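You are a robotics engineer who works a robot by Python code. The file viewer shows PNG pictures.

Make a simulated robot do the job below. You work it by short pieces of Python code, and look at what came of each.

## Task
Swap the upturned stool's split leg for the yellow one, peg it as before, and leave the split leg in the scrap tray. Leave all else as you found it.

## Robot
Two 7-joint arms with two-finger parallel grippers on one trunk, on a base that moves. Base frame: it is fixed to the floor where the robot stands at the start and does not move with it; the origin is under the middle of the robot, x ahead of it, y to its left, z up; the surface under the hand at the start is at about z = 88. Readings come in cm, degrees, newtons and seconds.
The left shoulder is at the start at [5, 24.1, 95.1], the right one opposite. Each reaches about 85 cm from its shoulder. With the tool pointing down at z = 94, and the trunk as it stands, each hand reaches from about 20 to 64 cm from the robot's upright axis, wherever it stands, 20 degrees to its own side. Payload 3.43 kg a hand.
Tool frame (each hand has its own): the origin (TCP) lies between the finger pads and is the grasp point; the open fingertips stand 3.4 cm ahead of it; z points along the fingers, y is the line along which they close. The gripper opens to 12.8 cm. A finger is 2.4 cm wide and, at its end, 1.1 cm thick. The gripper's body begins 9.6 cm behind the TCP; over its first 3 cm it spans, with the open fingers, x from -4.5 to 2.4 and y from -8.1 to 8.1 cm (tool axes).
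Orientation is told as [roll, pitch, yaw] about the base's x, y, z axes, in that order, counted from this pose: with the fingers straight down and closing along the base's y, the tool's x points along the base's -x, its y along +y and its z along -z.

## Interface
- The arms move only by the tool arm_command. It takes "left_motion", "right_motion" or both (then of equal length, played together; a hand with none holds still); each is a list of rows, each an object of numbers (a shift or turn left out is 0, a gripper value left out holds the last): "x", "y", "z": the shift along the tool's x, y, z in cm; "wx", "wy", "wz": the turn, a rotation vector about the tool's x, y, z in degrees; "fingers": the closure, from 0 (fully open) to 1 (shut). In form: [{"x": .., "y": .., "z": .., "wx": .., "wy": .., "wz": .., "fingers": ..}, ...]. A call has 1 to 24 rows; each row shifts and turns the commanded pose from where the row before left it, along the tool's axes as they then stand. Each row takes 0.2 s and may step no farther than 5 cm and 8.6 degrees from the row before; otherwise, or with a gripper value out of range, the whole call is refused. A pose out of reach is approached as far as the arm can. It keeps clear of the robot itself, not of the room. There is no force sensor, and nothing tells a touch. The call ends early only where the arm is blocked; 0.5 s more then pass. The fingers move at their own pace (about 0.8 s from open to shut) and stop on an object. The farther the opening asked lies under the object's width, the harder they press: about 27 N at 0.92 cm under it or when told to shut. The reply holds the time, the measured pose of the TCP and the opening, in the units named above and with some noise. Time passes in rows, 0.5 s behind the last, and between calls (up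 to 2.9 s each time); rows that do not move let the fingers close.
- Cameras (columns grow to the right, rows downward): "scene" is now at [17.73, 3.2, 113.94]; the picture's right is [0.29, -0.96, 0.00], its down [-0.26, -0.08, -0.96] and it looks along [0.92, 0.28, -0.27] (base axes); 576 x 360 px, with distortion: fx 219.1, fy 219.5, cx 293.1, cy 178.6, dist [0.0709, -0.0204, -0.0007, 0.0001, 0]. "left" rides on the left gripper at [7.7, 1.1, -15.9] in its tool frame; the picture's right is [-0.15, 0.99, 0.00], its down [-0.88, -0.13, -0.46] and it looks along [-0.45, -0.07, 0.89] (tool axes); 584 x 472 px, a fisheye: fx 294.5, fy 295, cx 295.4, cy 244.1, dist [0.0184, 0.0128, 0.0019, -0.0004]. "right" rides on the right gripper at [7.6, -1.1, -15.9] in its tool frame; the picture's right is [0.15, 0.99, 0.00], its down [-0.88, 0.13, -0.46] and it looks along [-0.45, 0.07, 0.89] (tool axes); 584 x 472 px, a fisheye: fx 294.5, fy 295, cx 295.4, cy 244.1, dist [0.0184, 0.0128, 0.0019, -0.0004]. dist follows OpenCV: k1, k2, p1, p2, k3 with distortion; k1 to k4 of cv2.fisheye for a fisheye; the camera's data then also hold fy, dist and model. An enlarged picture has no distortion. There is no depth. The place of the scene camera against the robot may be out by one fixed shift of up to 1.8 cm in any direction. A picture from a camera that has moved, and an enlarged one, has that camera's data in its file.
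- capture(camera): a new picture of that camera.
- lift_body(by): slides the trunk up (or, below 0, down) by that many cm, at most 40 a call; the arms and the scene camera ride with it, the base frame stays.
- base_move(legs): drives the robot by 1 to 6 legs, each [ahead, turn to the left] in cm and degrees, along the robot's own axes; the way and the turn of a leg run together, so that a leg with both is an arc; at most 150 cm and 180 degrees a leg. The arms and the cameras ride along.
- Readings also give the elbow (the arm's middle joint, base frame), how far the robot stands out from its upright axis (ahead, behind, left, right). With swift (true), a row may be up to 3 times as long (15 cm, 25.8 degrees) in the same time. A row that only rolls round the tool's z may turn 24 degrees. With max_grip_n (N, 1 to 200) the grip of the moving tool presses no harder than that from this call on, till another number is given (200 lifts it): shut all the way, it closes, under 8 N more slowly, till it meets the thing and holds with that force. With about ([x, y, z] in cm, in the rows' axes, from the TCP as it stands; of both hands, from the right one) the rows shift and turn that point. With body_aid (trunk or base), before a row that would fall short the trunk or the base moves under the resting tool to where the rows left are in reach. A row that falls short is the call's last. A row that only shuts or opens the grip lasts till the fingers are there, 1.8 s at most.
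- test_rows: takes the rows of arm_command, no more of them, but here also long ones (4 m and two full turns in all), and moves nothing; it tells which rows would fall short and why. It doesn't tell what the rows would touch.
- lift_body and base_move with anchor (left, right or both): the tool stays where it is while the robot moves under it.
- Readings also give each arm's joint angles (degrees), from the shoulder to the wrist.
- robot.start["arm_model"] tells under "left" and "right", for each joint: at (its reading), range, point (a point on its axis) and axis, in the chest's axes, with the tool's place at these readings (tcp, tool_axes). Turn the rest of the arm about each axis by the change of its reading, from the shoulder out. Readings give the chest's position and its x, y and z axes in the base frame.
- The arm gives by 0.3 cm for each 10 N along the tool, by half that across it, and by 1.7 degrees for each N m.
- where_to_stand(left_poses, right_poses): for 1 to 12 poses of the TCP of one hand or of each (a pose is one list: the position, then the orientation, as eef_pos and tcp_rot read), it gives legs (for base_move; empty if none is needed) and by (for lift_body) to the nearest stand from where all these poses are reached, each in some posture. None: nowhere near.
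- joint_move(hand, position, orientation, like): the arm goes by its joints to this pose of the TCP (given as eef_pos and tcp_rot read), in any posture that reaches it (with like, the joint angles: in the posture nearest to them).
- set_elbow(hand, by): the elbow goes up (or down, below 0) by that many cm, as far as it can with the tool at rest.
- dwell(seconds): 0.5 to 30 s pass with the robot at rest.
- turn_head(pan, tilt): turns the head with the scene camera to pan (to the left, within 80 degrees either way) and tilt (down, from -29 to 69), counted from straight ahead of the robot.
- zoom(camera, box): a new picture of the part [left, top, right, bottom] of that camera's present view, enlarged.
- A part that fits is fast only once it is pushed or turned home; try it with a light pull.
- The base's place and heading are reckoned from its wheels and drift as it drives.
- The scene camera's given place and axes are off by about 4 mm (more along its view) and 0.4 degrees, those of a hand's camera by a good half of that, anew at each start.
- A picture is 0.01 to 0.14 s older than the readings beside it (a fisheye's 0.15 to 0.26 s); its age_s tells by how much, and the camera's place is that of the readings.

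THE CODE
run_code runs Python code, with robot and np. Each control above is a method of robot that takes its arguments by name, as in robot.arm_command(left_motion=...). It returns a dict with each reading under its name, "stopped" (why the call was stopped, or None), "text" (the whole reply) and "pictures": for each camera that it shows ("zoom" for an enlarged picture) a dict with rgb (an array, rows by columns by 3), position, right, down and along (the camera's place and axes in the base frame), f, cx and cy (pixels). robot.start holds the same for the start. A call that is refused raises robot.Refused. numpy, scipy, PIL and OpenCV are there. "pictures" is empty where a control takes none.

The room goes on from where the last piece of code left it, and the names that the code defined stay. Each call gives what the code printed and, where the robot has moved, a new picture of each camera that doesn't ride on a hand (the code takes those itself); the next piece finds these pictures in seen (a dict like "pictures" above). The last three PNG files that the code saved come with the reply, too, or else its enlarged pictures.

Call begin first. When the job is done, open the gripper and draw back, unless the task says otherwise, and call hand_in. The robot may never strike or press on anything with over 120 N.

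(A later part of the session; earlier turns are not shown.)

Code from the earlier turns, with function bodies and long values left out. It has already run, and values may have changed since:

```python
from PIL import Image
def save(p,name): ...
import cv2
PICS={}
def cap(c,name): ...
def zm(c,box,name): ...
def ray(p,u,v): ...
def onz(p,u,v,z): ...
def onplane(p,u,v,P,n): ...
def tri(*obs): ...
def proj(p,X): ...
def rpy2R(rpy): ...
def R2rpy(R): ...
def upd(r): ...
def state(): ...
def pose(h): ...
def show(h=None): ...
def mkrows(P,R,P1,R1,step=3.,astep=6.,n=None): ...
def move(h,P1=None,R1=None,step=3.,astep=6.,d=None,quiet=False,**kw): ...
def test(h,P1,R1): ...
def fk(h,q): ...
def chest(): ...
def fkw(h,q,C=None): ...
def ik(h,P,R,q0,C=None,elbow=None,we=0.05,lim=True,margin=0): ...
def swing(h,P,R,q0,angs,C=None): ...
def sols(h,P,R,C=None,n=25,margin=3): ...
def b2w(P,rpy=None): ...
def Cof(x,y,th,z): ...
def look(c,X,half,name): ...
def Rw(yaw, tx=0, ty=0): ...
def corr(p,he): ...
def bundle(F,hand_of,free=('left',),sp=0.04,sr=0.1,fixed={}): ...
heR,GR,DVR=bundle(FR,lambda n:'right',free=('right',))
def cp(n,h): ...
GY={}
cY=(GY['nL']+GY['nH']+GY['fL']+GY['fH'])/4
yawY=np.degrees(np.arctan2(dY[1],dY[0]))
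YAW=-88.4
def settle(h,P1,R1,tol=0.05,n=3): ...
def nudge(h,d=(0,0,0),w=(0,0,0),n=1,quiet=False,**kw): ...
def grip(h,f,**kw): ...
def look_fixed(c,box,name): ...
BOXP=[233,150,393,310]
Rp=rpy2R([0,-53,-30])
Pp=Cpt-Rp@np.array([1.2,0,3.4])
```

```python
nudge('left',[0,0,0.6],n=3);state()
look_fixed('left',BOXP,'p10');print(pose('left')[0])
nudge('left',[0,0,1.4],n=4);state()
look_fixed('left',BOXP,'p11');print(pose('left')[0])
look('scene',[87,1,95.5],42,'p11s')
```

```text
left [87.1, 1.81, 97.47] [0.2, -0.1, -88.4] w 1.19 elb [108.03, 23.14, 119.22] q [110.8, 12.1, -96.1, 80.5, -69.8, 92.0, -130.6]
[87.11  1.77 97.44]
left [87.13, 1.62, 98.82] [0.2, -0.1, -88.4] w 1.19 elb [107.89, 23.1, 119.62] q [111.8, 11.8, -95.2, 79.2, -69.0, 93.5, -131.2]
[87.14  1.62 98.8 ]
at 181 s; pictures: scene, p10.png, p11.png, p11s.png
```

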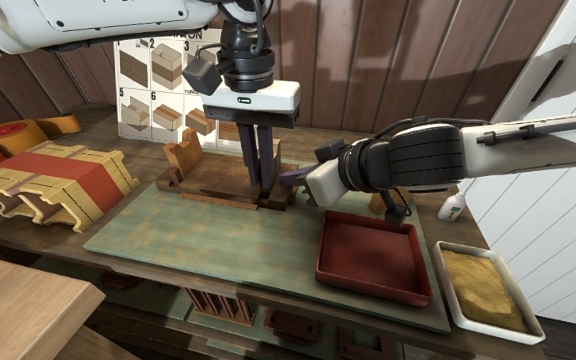

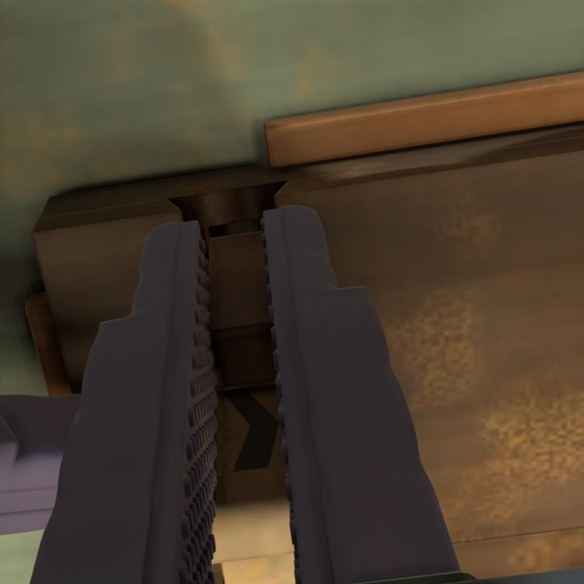

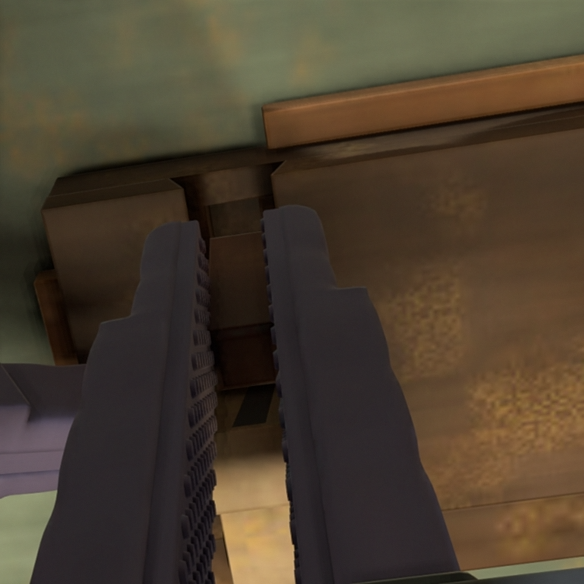

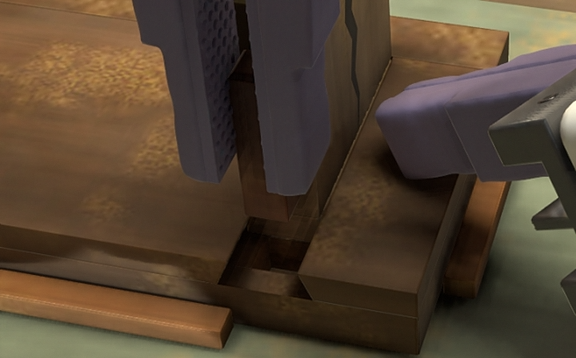

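```python
nudge('right',[0,0,1.2],n=4)
nudge('left',[0,1.5,1.5],n=2,quiet=True)
nudge('left',[0,5,2],n=3);state()
look('left',[87,0.9,91.5],50,'hole1')
move('left',[108,16,105],Rw(-85))
move('right',Pp+[-3,3,6],Rp,step=2)
print(test('right',[80,5,105],Rw(YAW)))
move('right',[80,5,105],Rw(YAW))
grip('right',0.65)
```

```text
right [81.77, -1.95, 95.5] [-0.4, -53.0, -29.4] w 0.02 elb [35.99, 5.13, 115.42] q [109.6, 46.2, -109.1, 128.7, 50.2, -43.1, 64.4]
left [87.21, 8.23, 102.25] [-0.1, 0.3, -88.4] w 1.19 elb [110.72, 26.36, 122.31] q [117.1, 19.1, -92.1, 94.0, -63.7, 95.2, -122.6]
left [107.9, 16.27, 105.1] [0.0, -0.3, -85.2] w 1.19 elb [122.07, 40.69, 118.76] q [120.3, 54.2, -91.0, 104.7, -66.4, 107.5, -141.0]
right [78.86, 1.39, 100.57] [0.1, -53.2, -30.3] w 0.02 elb [32.65, 7.48, 118.04] q [119.3, 52.3, -106.6, 136.6, 61.8, -46.9, 61.9]
every row is in reach
right [79.98, 4.89, 105.15] [0.1, 0.1, -88.4] w 0.02 elb [50.22, 7.07, 126.58] q [127.0, 16.9, -100.8, 89.1, 125.3, -91.7, 87.6]
right [79.96, 4.84, 105.13] [-0.1, 0.2, -88.5] w 4.52 elb [50.01, 7.1, 126.42] q [127.0, 16.9, -100.8, 89.0, 125.2, -91.9, 87.5]
at 193 s; pictures: scene, hole1.png
```

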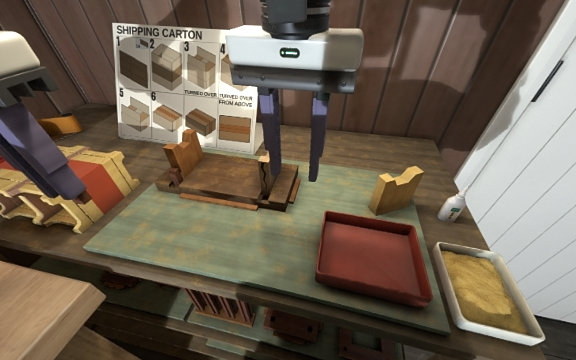

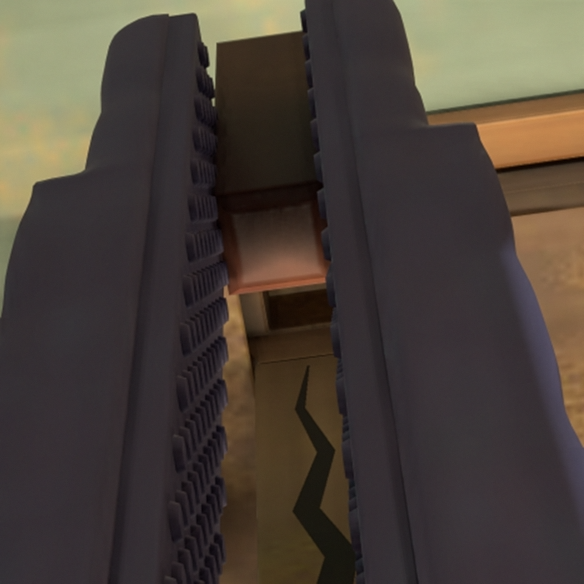

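```python
move('right',[87.1,7,104.5],Rw(YAW));state()
look('right',[87.1,0.5,93],50,'c1')
move('right',[87.2,-4,104.3],Rw(YAW),step=2);state()
look('right',[87.1,-1,97],90,'c2')
```

```text
right [87.36, 7.07, 104.41] [-0.2, -0.2, -88.4] w 4.52 elb [57.28, 8.38, 126.32] q [125.4, 3.3, -100.5, 77.5, 125.8, -91.0, 89.3]
right [87.1, -3.9, 104.29] [-0.2, 0.1, -88.0] w 4.52 elb [59.76, 7.35, 123.33] q [118.4, 0.2, -103.5, 53.5, 120.5, -97.0, 69.4]
at 197 s; pictures: scene, c1.png, c2.png
```

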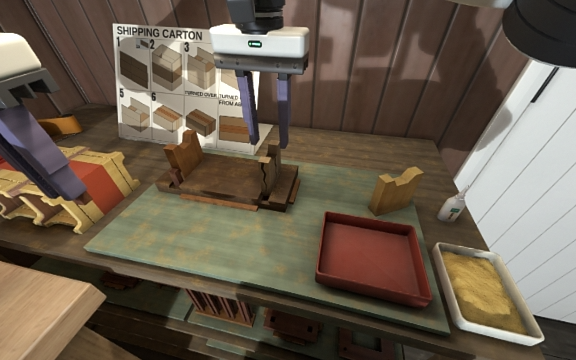

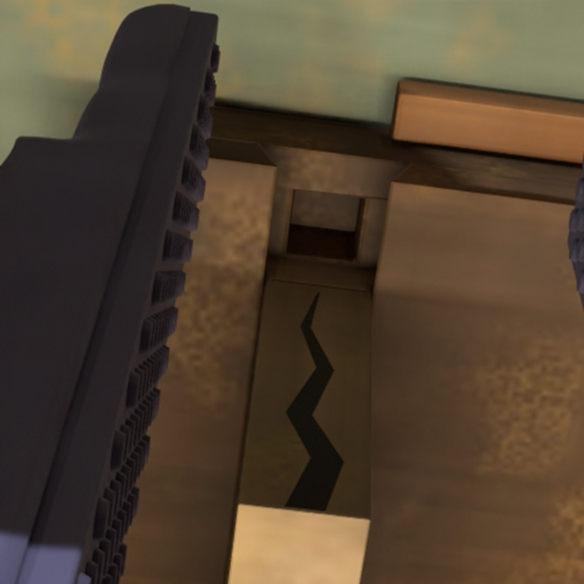

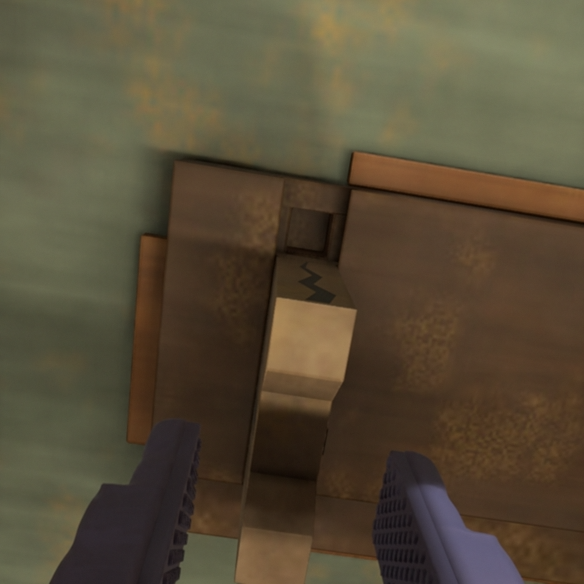

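```python
p=cp('c2','right');P,R=PICS['c2']['tcp']['right']
for k,(u,v) in dict(legTopL=(275,297),legTopH=(356,309),mouthL=(284,177),mouthH=(351,188),seatTop=(174,161)).items():
    X=onz(p,u,v,GR[k][2]);print(k,X-GR[k],R.T@(X-P))
for nm,(u,v) in [('Lnear',(200,424)),('Rnear',(389,452))]:
    print(nm,R.T@(onplane(p,u,v,P+R[:,2]*3.4,R[:,2])-P))
p=cp('c1','right')
print('hole',[onz(p,u,v,90.76) for u,v in [(291,189),(365,198),(287,253),(357,260)]])
print('mouth',[onz(p,u,v,91.76) for u,v in [(277,166),(391,181)]])
move('right',[87.2,-4,100],Rw(YAW),step=1.5)
move('right',[87.2,-4,96.0],Rw(YAW),step=1);state()
BOXR=[200,130,380,310]
look_fixed('right',BOXR,'c3')
look('scene',[87,-2,96],50,'c3s')
```

```text
legTopL [0.13 0.06 0.  ] [ 3.95 -0.82  5.09]
legTopH [0.17 0.07 0.  ] [3.94 1.2  5.13]
mouthL [0.14 0.15 0.  ] [ 6.29 -0.87 12.59]
mouthH [0.13 0.12 0.  ] [ 6.27  1.25 12.51]
seatTop [0.16 0.06 0.  ] [ 6.28 -4.3  12.54]
Lnear [ 1.07 -2.24  3.4 ]
Rnear [0.99 2.41 3.4 ]
hole [array([86.43,  1.49, 90.76]), array([87.85,  1.54, 90.76]), array([86.55,  0.13, 90.76]), array([87.91,  0.21, 90.76])]
mouth [array([86.09,  2.35, 91.76]), array([88.19,  2.4 , 91.76])]
right [87.17, -4.13, 99.93] [0.0, -0.2, -88.6] w 4.52 elb [58.89, 6.05, 122.13] q [115.7, 2.1, -105.6, 59.2, 119.1, -91.5, 72.3]
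right [87.17, -3.92, 95.99] [-0.1, 0.5, -88.4] w 4.52 elb [58.55, 5.07, 120.48] q [112.9, 2.9, -107.7, 62.6, 118.1, -87.2, 73.6]
at 199 s; pictures: scene, c3.png, c3s.png
```

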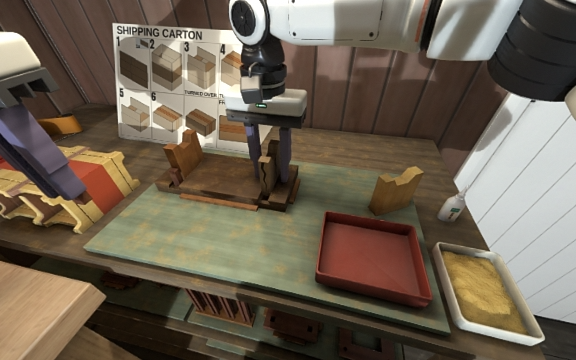

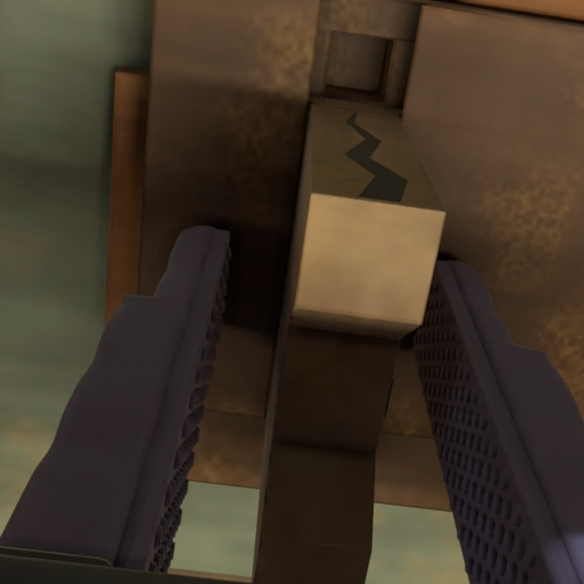

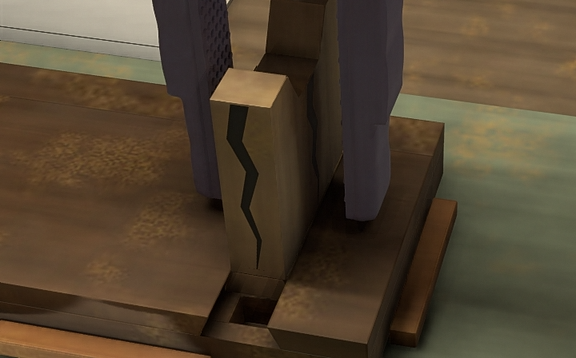

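```python
p=cp('c3','right');P,R=PICS['c3']['tcp']['right']
ys=[]
for k,(u,v) in dict(legTopL=(311,193),legTopH=(445,210),legNotchL=(293,306),legNotchH=(421,324)).items():
    X=onz(p,u,v,GR[k][2]);t=R.T@(X-P);ys.append(t[1]);print(k,X-GR[k],t)
dy=np.mean(ys)-0.085;print(dy)
if abs(dy)>0.06: nudge('right',[dy,0,0])
BOXR=[195,100,405,310]
grip('right',0.80)
look_fixed('right',BOXR,'c4')
grip('right',1.0,max_grip_n=200)
look_fixed('right',BOXR,'c5')
LEG0=pose('right')
```

```text
legTopL [0.12 0.07 0.  ] [ 4.09 -0.84 -3.13]
legTopH [0.14 0.08 0.  ] [ 4.1   1.15 -3.1 ]
legNotchL [0.1  0.05 0.  ] [ 2.27 -0.87 -3.1 ]
legNotchH [0.12 0.05 0.  ] [ 2.27  1.15 -3.17]
0.0650124191189939
right [87.18, -4.0, 96.06] [-0.1, 0.5, -88.4] w 4.52 elb [58.62, 5.27, 120.31] q [112.9, 2.9, -107.7, 62.6, 118.1, -87.2, 73.5]
right [87.18, -4.0, 96.06] [-0.1, 0.5, -88.4] w 2.53 elb [58.62, 5.27, 120.31] q [112.9, 2.9, -107.7, 62.6, 118.1, -87.2, 73.5]
right [87.19, -3.99, 96.06] [-0.1, 0.2, -88.3] w 1.97 elb [58.62, 5.27, 120.31] q [112.9, 2.9, -107.7, 62.6, 118.1, -87.2, 73.5]
at 202 s; pictures: scene, c4.png, c5.png
```

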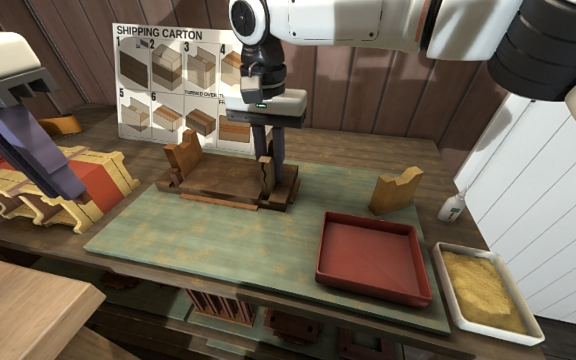

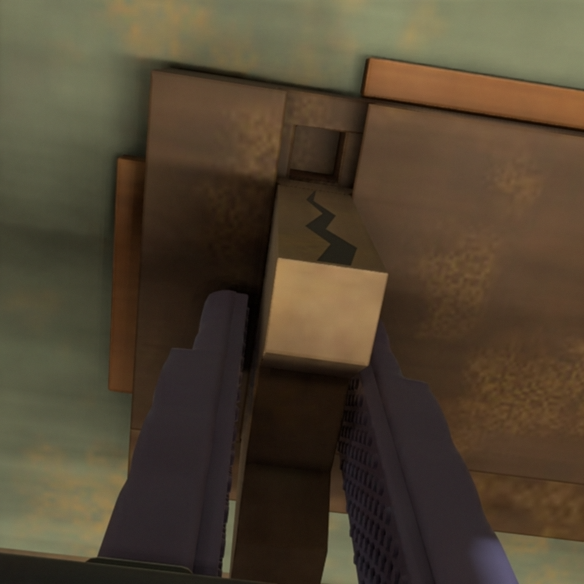

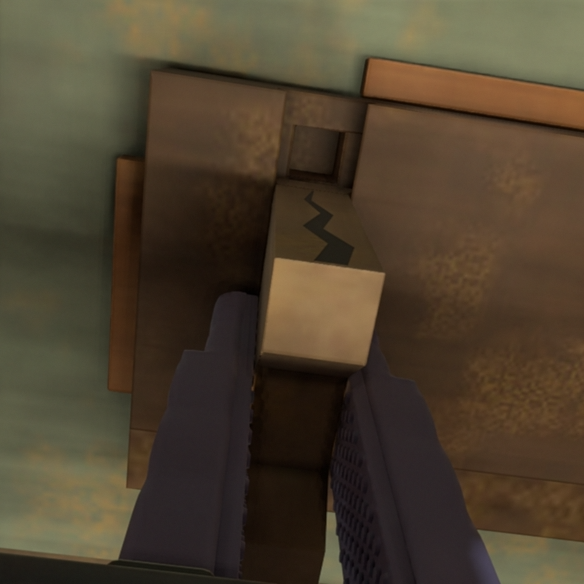

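```python
U=np.array([np.cos(np.radians(YAW+180)),np.sin(np.radians(YAW+180)),0]);V=np.array([U[1],-U[0],0]);print(U,V)
TR=[pose('right')]
nudge('right',U*2,n=6);state();TR.append(pose('right'))
look_fixed('right',BOXR,'c6')
look('scene',[87,0,95],50,'c6s')
```

```text
[-0.03  1.    0.  ] [1.   0.03 0.  ]
right [87.24, -2.11, 96.1] [-0.1, 0.2, -88.3] w 1.97 elb [58.31, 5.29, 120.64] q [113.8, 3.8, -107.0, 67.3, 118.1, -86.3, 77.1]
at 204 s; pictures: scene, c6.png, c6s.png
```

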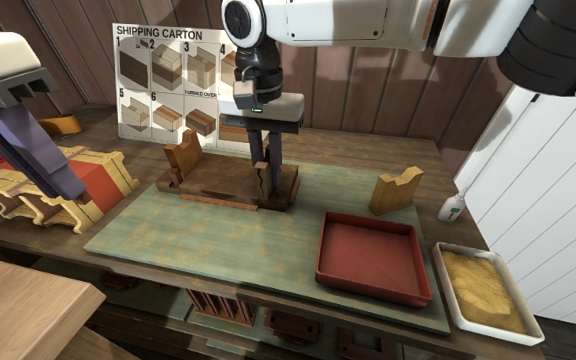

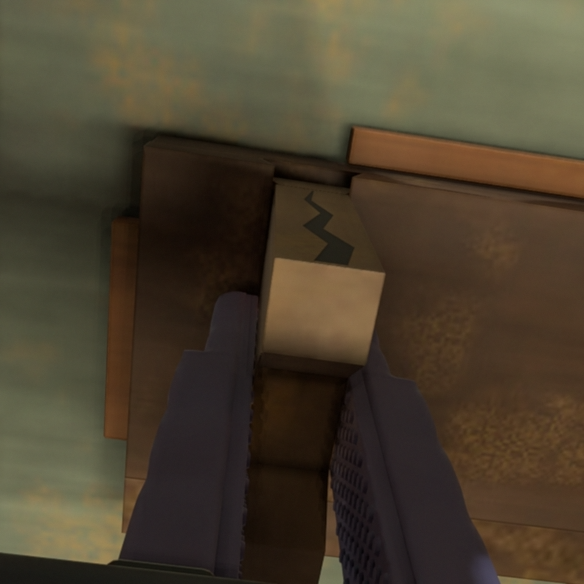

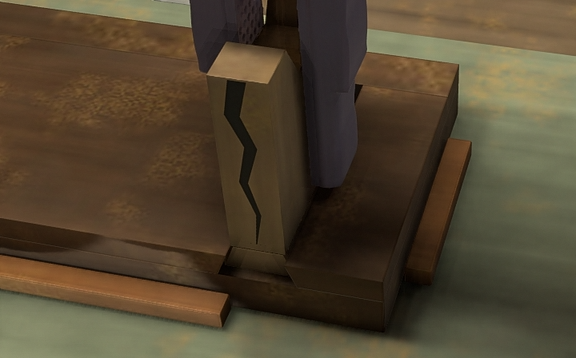

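```python
nudge('right',U*4,n=10);state();TR.append(pose('right'))
look_fixed('right',BOXR,'c7')
nudge('right',U*3.4,n=8);state();TR.append(pose('right'))
BOXM=[190,150,400,360]
look_fixed('right',BOXM,'c8')
look('scene',[87,4,95],55,'c8s')
```

```text
right [87.04, 2.06, 96.08] [-0.1, 0.2, -88.3] w 1.97 elb [57.5, 5.6, 122.28] q [116.4, 4.9, -106.6, 76.9, 119.2, -83.6, 84.6]
right [86.98, 5.33, 96.05] [-0.3, 0.3, -88.6] w 1.97 elb [57.16, 5.99, 122.85] q [117.7, 5.0, -105.3, 82.9, 119.5, -82.5, 90.4]
at 210 s; pictures: scene, c7.png, c8.png, c8s.png
```

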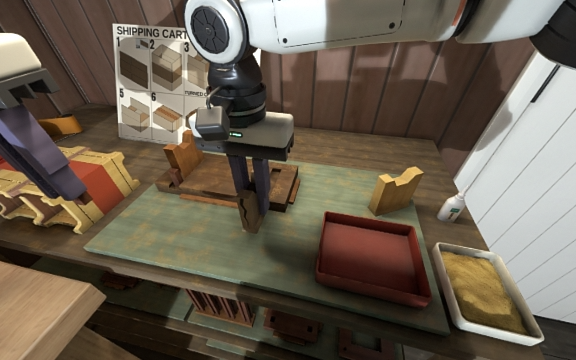

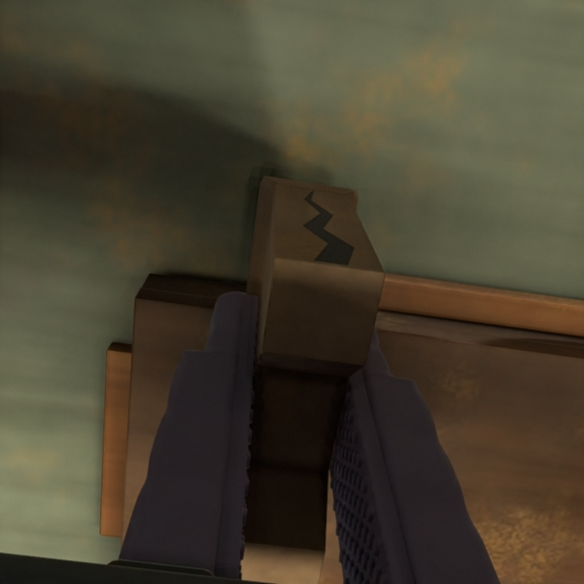

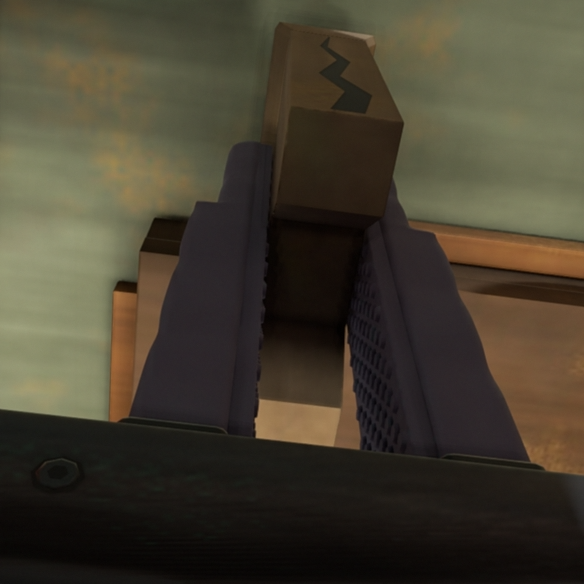

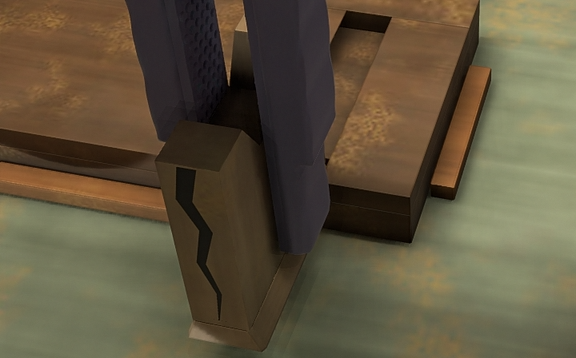

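```python
RL=Rw(-95,0,30)
t=test('left',[102,10.5,99],RL);print(t)
if 'every row' in t:
    move('left',[102,10.5,99],RL,step=2);state()
    z=look('left',[88,2.5,92],50,'m1')
    save(PICS['m1_f'],'m1f.png')
    print(proj(PICS['m1_f'],[88,2.5,92]))
```

```text
every row is in reach
left [102.11, 10.32, 99.08] [-30.1, -2.3, -94.1] w 1.19 elb [123.06, 38.3, 113.49] q [102.6, 53.6, -88.4, 93.9, -53.7, 89.4, -160.6]
[[238.13 262.4 ]]
at 212 s; pictures: scene, m1.png, m1f.png
```

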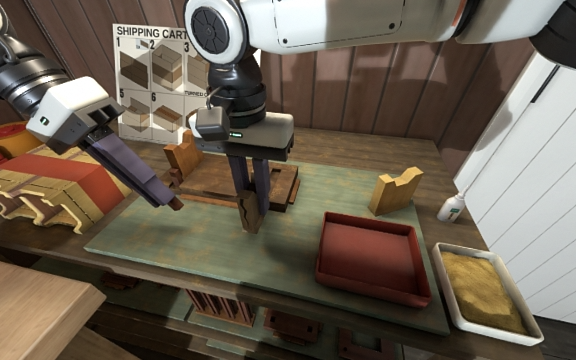

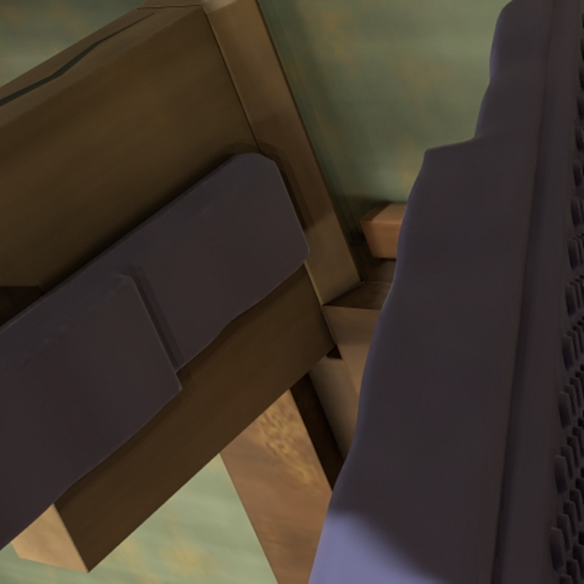

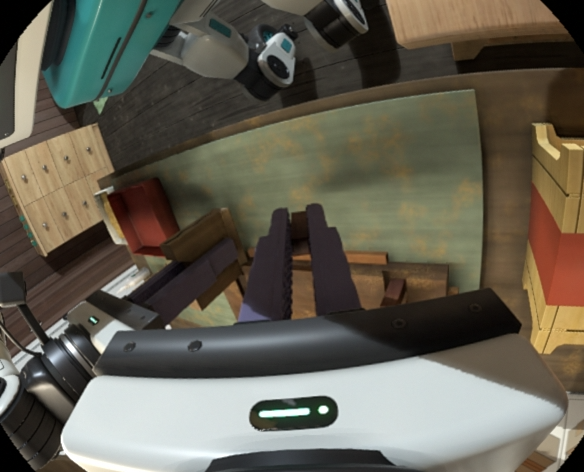

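```python
move('left',[103.5,10.5,98.0],Rw(-95,0,24),step=1);state()
f=cap('left','m2f');u,v=proj(f,[88,3.5,92])[0];BOXL=[u-50,v-50,u+50,v+50];print(BOXL)
look_fixed('left',BOXL,'m2')
nudge('right',U*1.6,n=5);state();TR.append(pose('right'))
look_fixed('left',BOXL,'m3')
look_fixed('right',BOXM,'c9')
```

```text
left [103.47, 10.59, 98.06] [-23.9, -1.9, -94.8] w 1.19 elb [122.71, 38.52, 113.78] q [103.8, 53.4, -89.6, 95.4, -58.7, 90.7, -159.8]
[np.float64(159.3679255265656), np.float64(218.8211336295509), np.float64(259.3679255265656), np.float64(318.8211336295509)]
right [86.89, 7.08, 96.18] [0.0, 0.3, -88.5] w 1.97 elb [56.89, 5.92, 123.2] q [118.3, 5.1, -104.5, 86.1, 119.6, -81.6, 93.2]
at 215 s; pictures: scene, m2.png, m3.png, c9.png
```

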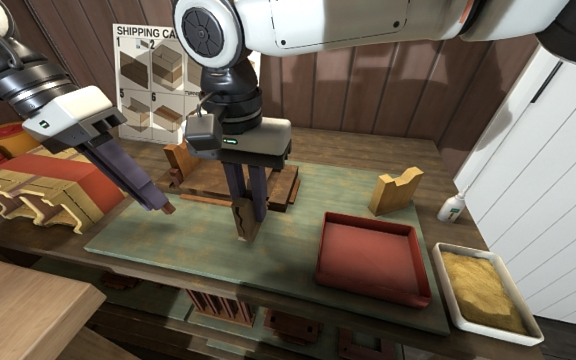

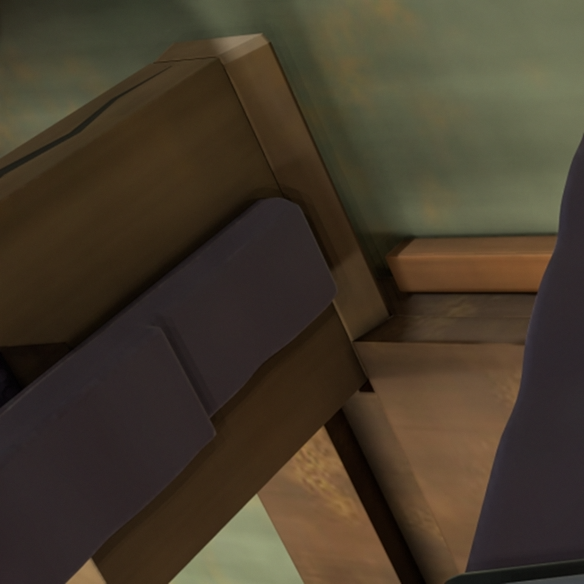

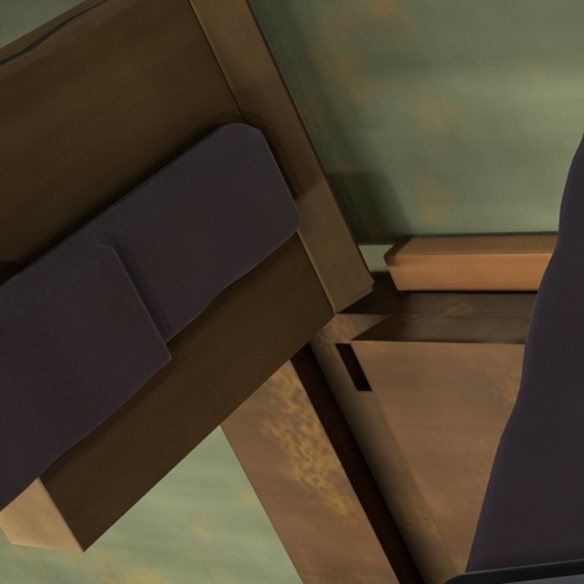

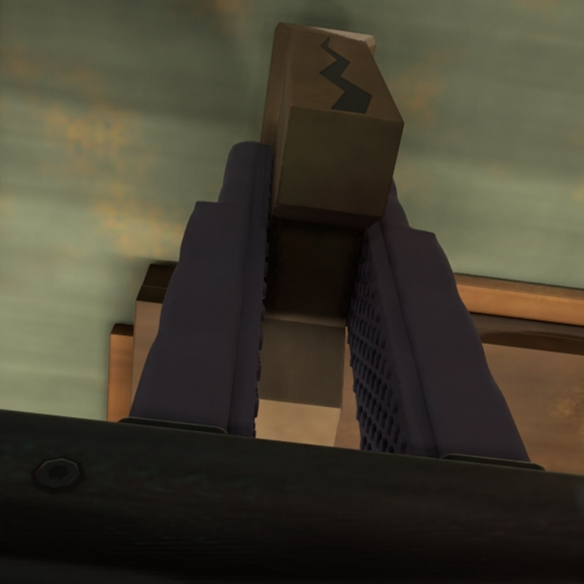

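```python
print(tri((cp('y1','right'),72,137),(cp('y3','right'),75,275),(cp('tr1','right'),289,226)))
move('right',[86.8,8.2,100.5],Rw(YAW),step=1.5)
move('right',[67.7,8.2,100.5],Rw(YAW),step=2.5)
move('right',[67.7,8.2,95.6],Rw(YAW),step=1);state()
cap('right','d1')
look('scene',[67.7,8,93],75,'d1s')
```

```text
(array([60.71,  2.32, 90.22]), array([0.14, 0.19, 0.32]))
right [86.72, 8.29, 100.42] [0.3, -0.3, -88.5] w 1.97 elb [56.44, 7.18, 125.24] q [123.1, 5.3, -102.1, 85.7, 123.4, -85.0, 93.6]
right [67.83, 8.05, 100.59] [-0.1, 0.1, -88.4] w 1.97 elb [37.77, 7.57, 124.3] q [129.3, 40.2, -103.4, 118.4, 122.0, -88.0, 92.2]
right [67.63, 8.3, 95.42] [0.2, 0.4, -88.3] w 1.97 elb [37.96, 6.59, 122.43] q [125.3, 40.9, -107.4, 123.4, 115.9, -81.6, 94.7]
at 220 s; pictures: scene, d1.png, d1s.png
```

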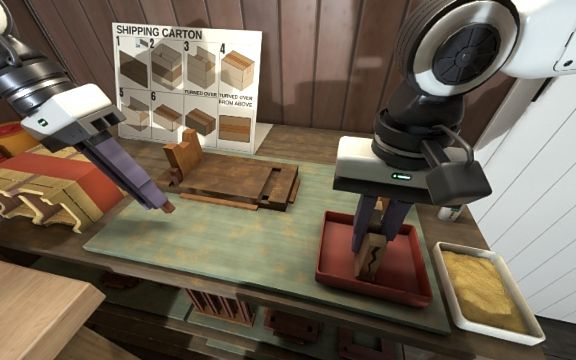

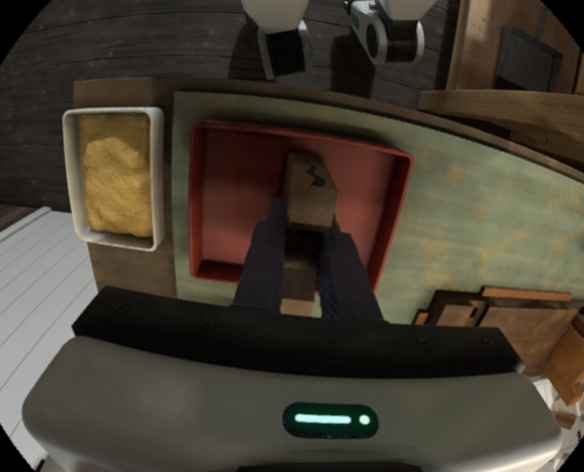

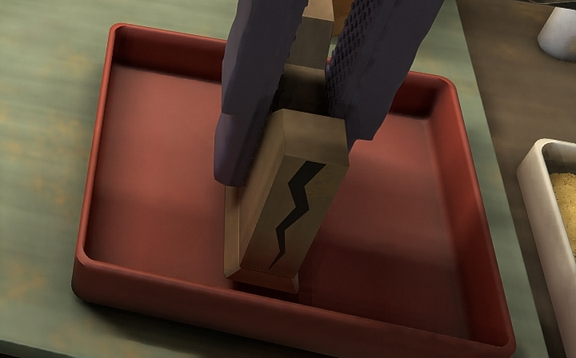

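```python
BX=[335,245,405,295]
for i in range(3):
    nudge('right',[0,0,-0.25],n=2);state()
    zm('scene',BX,'d2_%d'%i)
```

```text
right [67.74, 8.23, 95.29] [0.2, 0.2, -88.4] w 1.97 elb [37.79, 6.57, 122.59] q [125.1, 40.9, -107.5, 123.5, 115.6, -81.4, 94.8]
right [67.71, 8.21, 95.08] [0.3, 0.3, -88.4] w 1.97 elb [37.93, 6.6, 122.39] q [124.8, 40.9, -107.7, 123.5, 115.3, -81.2, 94.8]
right [67.76, 8.22, 94.84] [0.3, 0.2, -88.4] w 1.97 elb [37.64, 6.38, 122.15] q [124.7, 40.9, -107.8, 123.6, 115.1, -81.0, 94.8]
at 223 s; pictures: scene, d2_0.png, d2_1.png, d2_2.png
```

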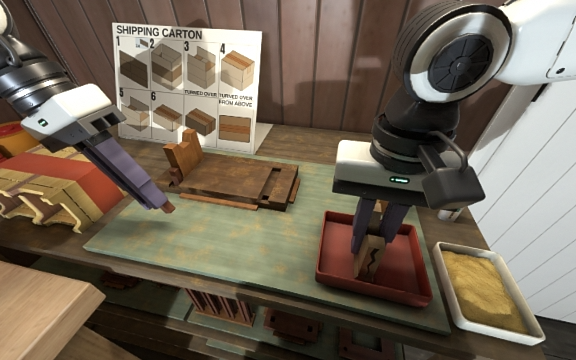

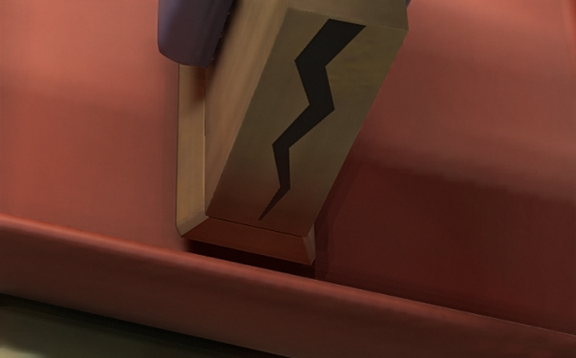

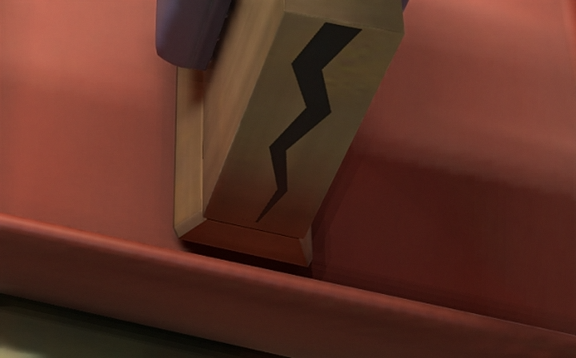

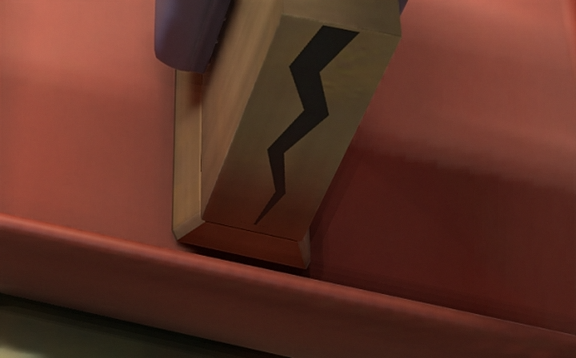

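```python
nudge('right',[0,0,-0.22],n=2);state()
zm('scene',BX,'d3')
grip('right',0.8)
zm('scene',BX,'d4')
grip('right',0.62)
move('right',[67.7,8.2,104.5],Rw(YAW),step=1.5)
```

```text
right [67.77, 8.21, 94.82] [0.1, 0.2, -88.2] w 1.97 elb [37.86, 6.56, 121.86] q [124.6, 40.8, -107.8, 123.4, 115.1, -81.1, 94.8]
right [67.71, 8.17, 94.64] [0.1, 0.3, -88.3] w 2.55 elb [37.8, 6.53, 122.09] q [124.3, 40.8, -108.0, 123.7, 114.7, -80.8, 94.9]
right [67.71, 8.17, 94.64] [0.1, 0.3, -88.3] w 4.86 elb [37.8, 6.53, 122.09] q [124.3, 40.8, -108.0, 123.7, 114.7, -80.8, 94.9]
right [67.72, 8.33, 104.58] [-0.2, -0.3, -88.4] w 4.86 elb [37.7, 8.64, 125.55] q [133.1, 39.5, -100.7, 114.8, 126.7, -92.6, 91.1]
at 228 s; pictures: scene, d3.png, d4.png
```

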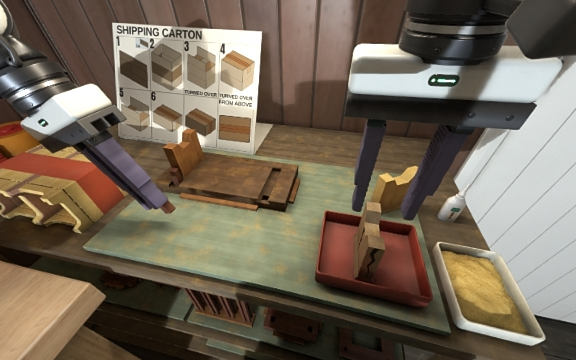

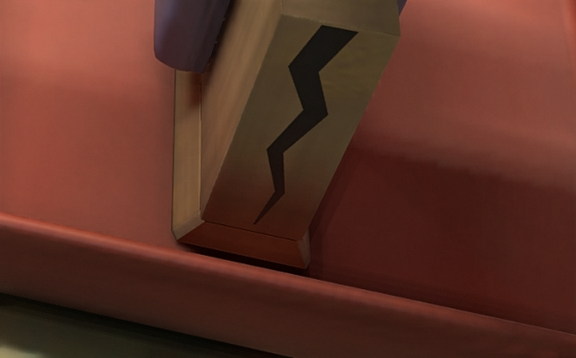

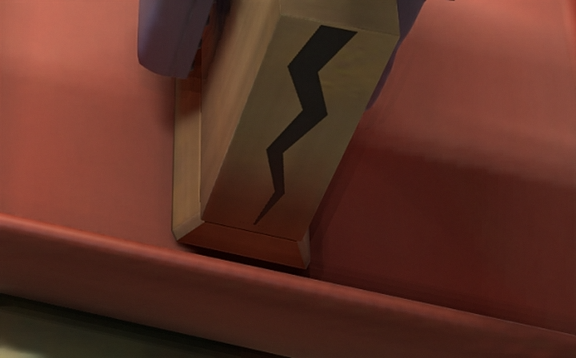

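```python
RY=Rw(yawY);PY=np.array([cY[0],cY[1],94.56])-0.1*RY[:,0]
move('right',[PY[0],PY[1],104.0],RY,step=2)
move('right',[PY[0],PY[1],102.5],RY,step=1);state()
look_fixed('right',BOXR,'e1')
```

```text
right [62.77, -4.97, 103.86] [0.0, 0.5, -145.4] w 4.86 elb [36.01, 8.46, 124.66] q [132.7, 43.1, -114.8, 95.2, 120.6, -93.5, 121.6]
right [62.89, -4.93, 102.44] [0.0, -0.1, -145.4] w 4.86 elb [36.02, 8.15, 123.91] q [131.7, 43.2, -115.2, 96.8, 119.5, -92.2, 122.7]
at 232 s; pictures: scene, e1.png
```

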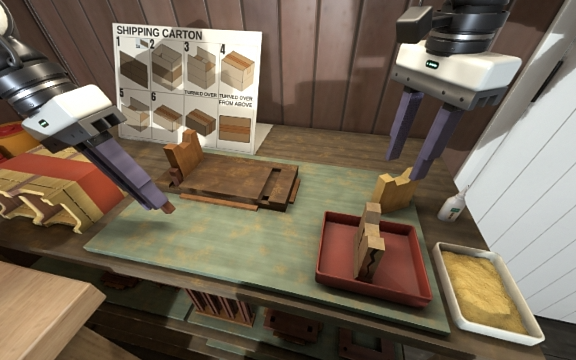

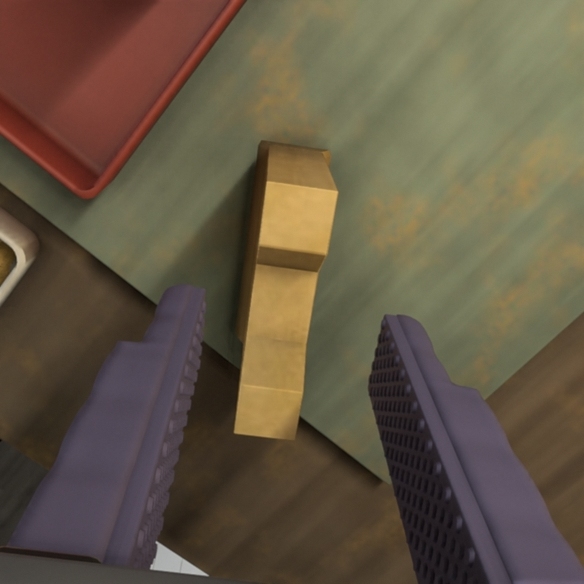

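```python
p=cp('e1','right');P,R=PICS['e1']['tcp']['right']
for k,(u,v) in dict(nL=(266,181),nH=(338,191),fL=(234,433),fH=(295,439)).items():
    X=onz(p,u,v,97.76);print(k,X-GY[k],R.T@(X-P))
move('right',PY+[0,0,2],RY,step=1.2)
move('right',PY,RY,step=0.7);state()
look_fixed('right',BOXR,'e2')
```

```text
nL [ 0.03 -0.08 -0.02] [ 4.08 -0.97  4.7 ]
nH [ 0.04 -0.08  0.02] [4.08 1.02 4.7 ]
fL [ 0.02 -0.11 -0.02] [-3.89 -0.96  4.72]
fH [ 0.07 -0.06  0.03] [-3.84  1.03  4.72]
right [62.8, -4.75, 96.52] [-0.1, -0.1, -145.4] w 4.86 elb [35.44, 7.55, 122.06] q [127.3, 45.1, -118.5, 102.4, 114.8, -84.7, 124.8]
right [62.88, -4.76, 94.48] [0.0, 0.0, -145.4] w 4.86 elb [35.73, 6.98, 121.52] q [125.3, 45.4, -119.1, 103.5, 112.8, -82.5, 125.4]
at 235 s; pictures: scene, e2.png
```

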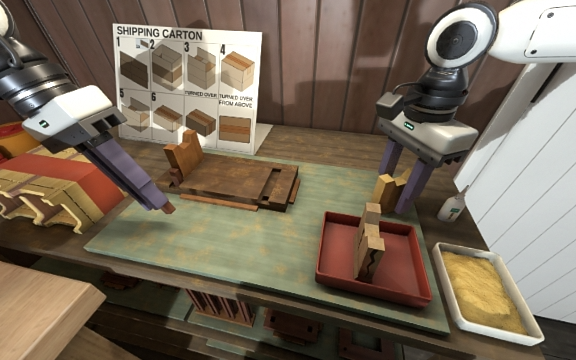

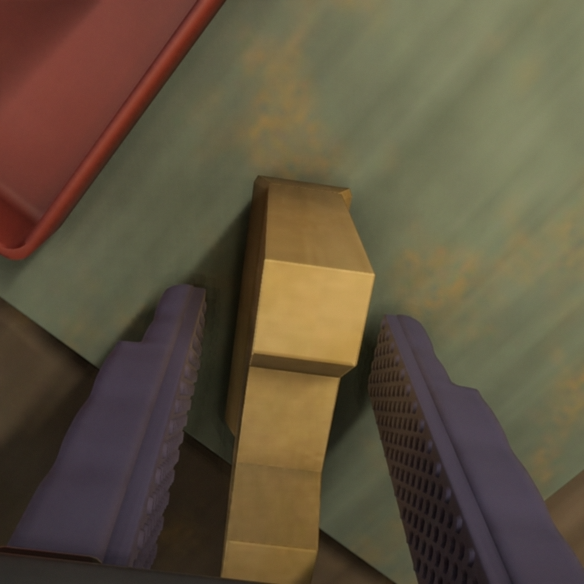

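```python
nudge('right',RY[:,1]*-0.15)
grip('right',0.8)
grip('right',1.0)
look_fixed('right',BOXR,'e3')
print(pose('right')[0])
nudge('right',[0,0,1.5],n=4,quiet=True)
nudge('right',[0,0,3.5],n=4);state()
look_fixed('right',BOXR,'e4')
a=PICS['c7']['rgb'].astype(float);b=PICS['e4']['rgb'].astype(float)
Image.fromarray(((a*1.4+b)/2).clip(0,255).astype(np.uint8)).save('blend.png')
```

```text
right [62.85, -4.73, 94.64] [0.0, -0.1, -145.4] w 4.86 elb [35.73, 6.98, 121.52] q [125.3, 45.5, -119.1, 103.7, 112.8, -82.5, 125.6]
right [62.8, -4.75, 94.64] [0.0, -0.1, -145.4] w 2.58 elb [35.51, 7.27, 121.1] q [125.3, 45.6, -119.1, 103.7, 112.8, -82.5, 125.5]
right [62.81, -4.75, 94.63] [0.0, -0.1, -145.4] w 1.96 elb [35.51, 7.27, 121.1] q [125.3, 45.6, -119.1, 103.7, 112.7, -82.5, 125.6]
[62.81 -4.75 94.63]
right [62.77, -4.67, 99.69] [0.0, -0.1, -145.3] w 1.96 elb [35.7, 7.96, 123.15] q [130.2, 44.4, -117.2, 100.0, 117.5, -88.4, 123.6]
at 241 s; pictures: scene, e3.png, e4.png, blend.png
```

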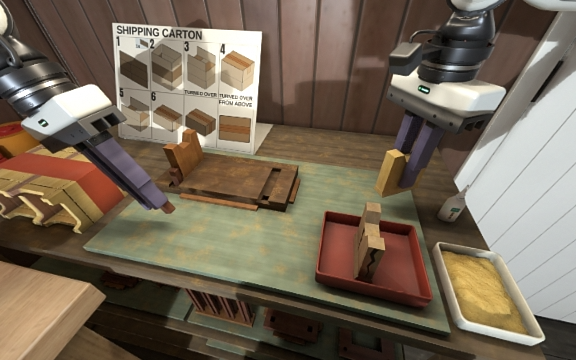

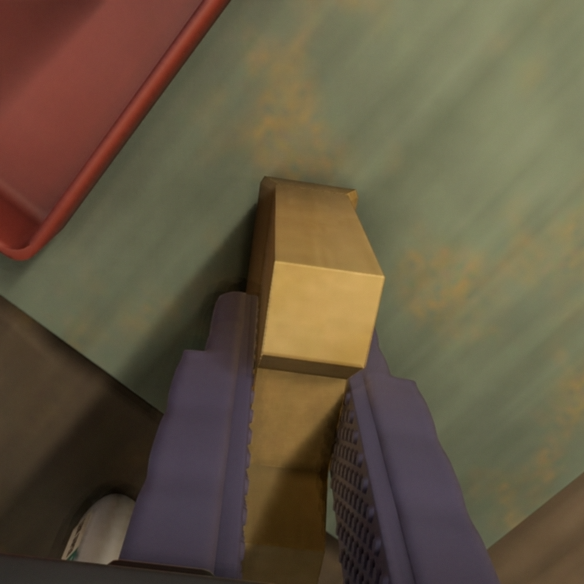

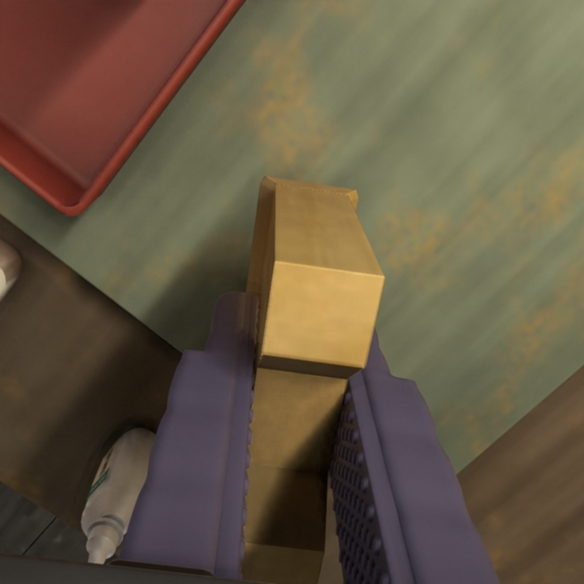

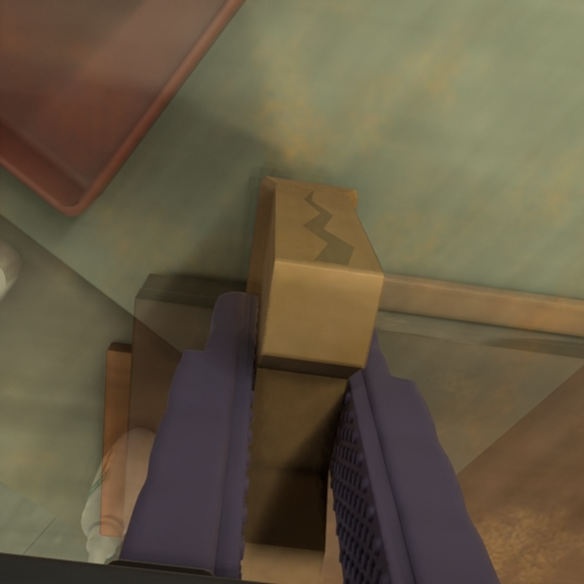

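```python
RG=Rw(YAW)
move('right',[77,-3.5,100],Rw(-100),step=2.5)
move('right',[86.85,8.3,99.5],RG,step=2.5)
move('right',[86.87,7.6,96.6],RG,step=1)
move('right',[86.89,7.08,96.12],RG,step=0.3);state();show('right')
look_fixed('left',BOXL,'m4')
look_fixed('right',BOXM,'e5')
def blend(a,b,name='blend.png'):
    A=cv2.cvtColor(PICS[a]['rgb'],cv2.COLOR_RGB2GRAY).astype(float);B=cv2.cvtColor(PICS[b]['rgb'],cv2.COLOR_RGB2GRAY).astype(float)
    def e(I):
        I=cv2.GaussianBlur(np.log(I+15),(0,0),1.0);g=np.hypot(cv2.Sobel(I,cv2.CV_64F,1,0),cv2.Sobel(I,cv2.CV_64F,0,1));return (g*500).clip(0,255)
    im=np.stack([e(A),e(B),e(B)],2).astype(np.uint8);Image.fromarray(im).resize((im.shape[1]*3//2,im.shape[0]*3//2),Image.BICUBIC).save(name)
blend('m3','m4','bl1.png');blend('c9','e5','bl2.png');save(PICS['m4'],'m4b.png')
```

```text
right [77.18, -3.69, 99.99] [-0.1, 0.0, -100.0] w 1.96 elb [48.51, 4.85, 123.08] q [120.5, 21.2, -107.4, 82.8, 118.7, -88.9, 86.7]
right [86.73, 8.24, 99.41] [0.1, 0.3, -88.5] w 1.96 elb [56.65, 6.75, 124.24] q [120.6, 5.5, -100.8, 85.9, 121.3, -85.4, 94.6]
right [86.86, 7.65, 96.65] [0.4, -0.1, -88.6] w 1.96 elb [56.67, 6.52, 123.16] q [119.0, 5.4, -103.6, 87.3, 119.5, -81.8, 94.6]
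right [86.99, 7.16, 95.94] [-0.3, -0.2, -88.6] w 1.96 elb [57.34, 6.45, 122.95] q [118.2, 5.0, -104.2, 86.4, 118.8, -81.8, 94.1]
right [86.96, 7.17, 95.97] [-0.3, -0.3, -88.6] w 1.96 elb [57.34, 6.45, 122.95] q [118.2, 5.0, -104.2, 86.5, 118.8, -81.8, 94.1]
at 247 s; pictures: scene, bl1.png, bl2.png, m4b.png
```

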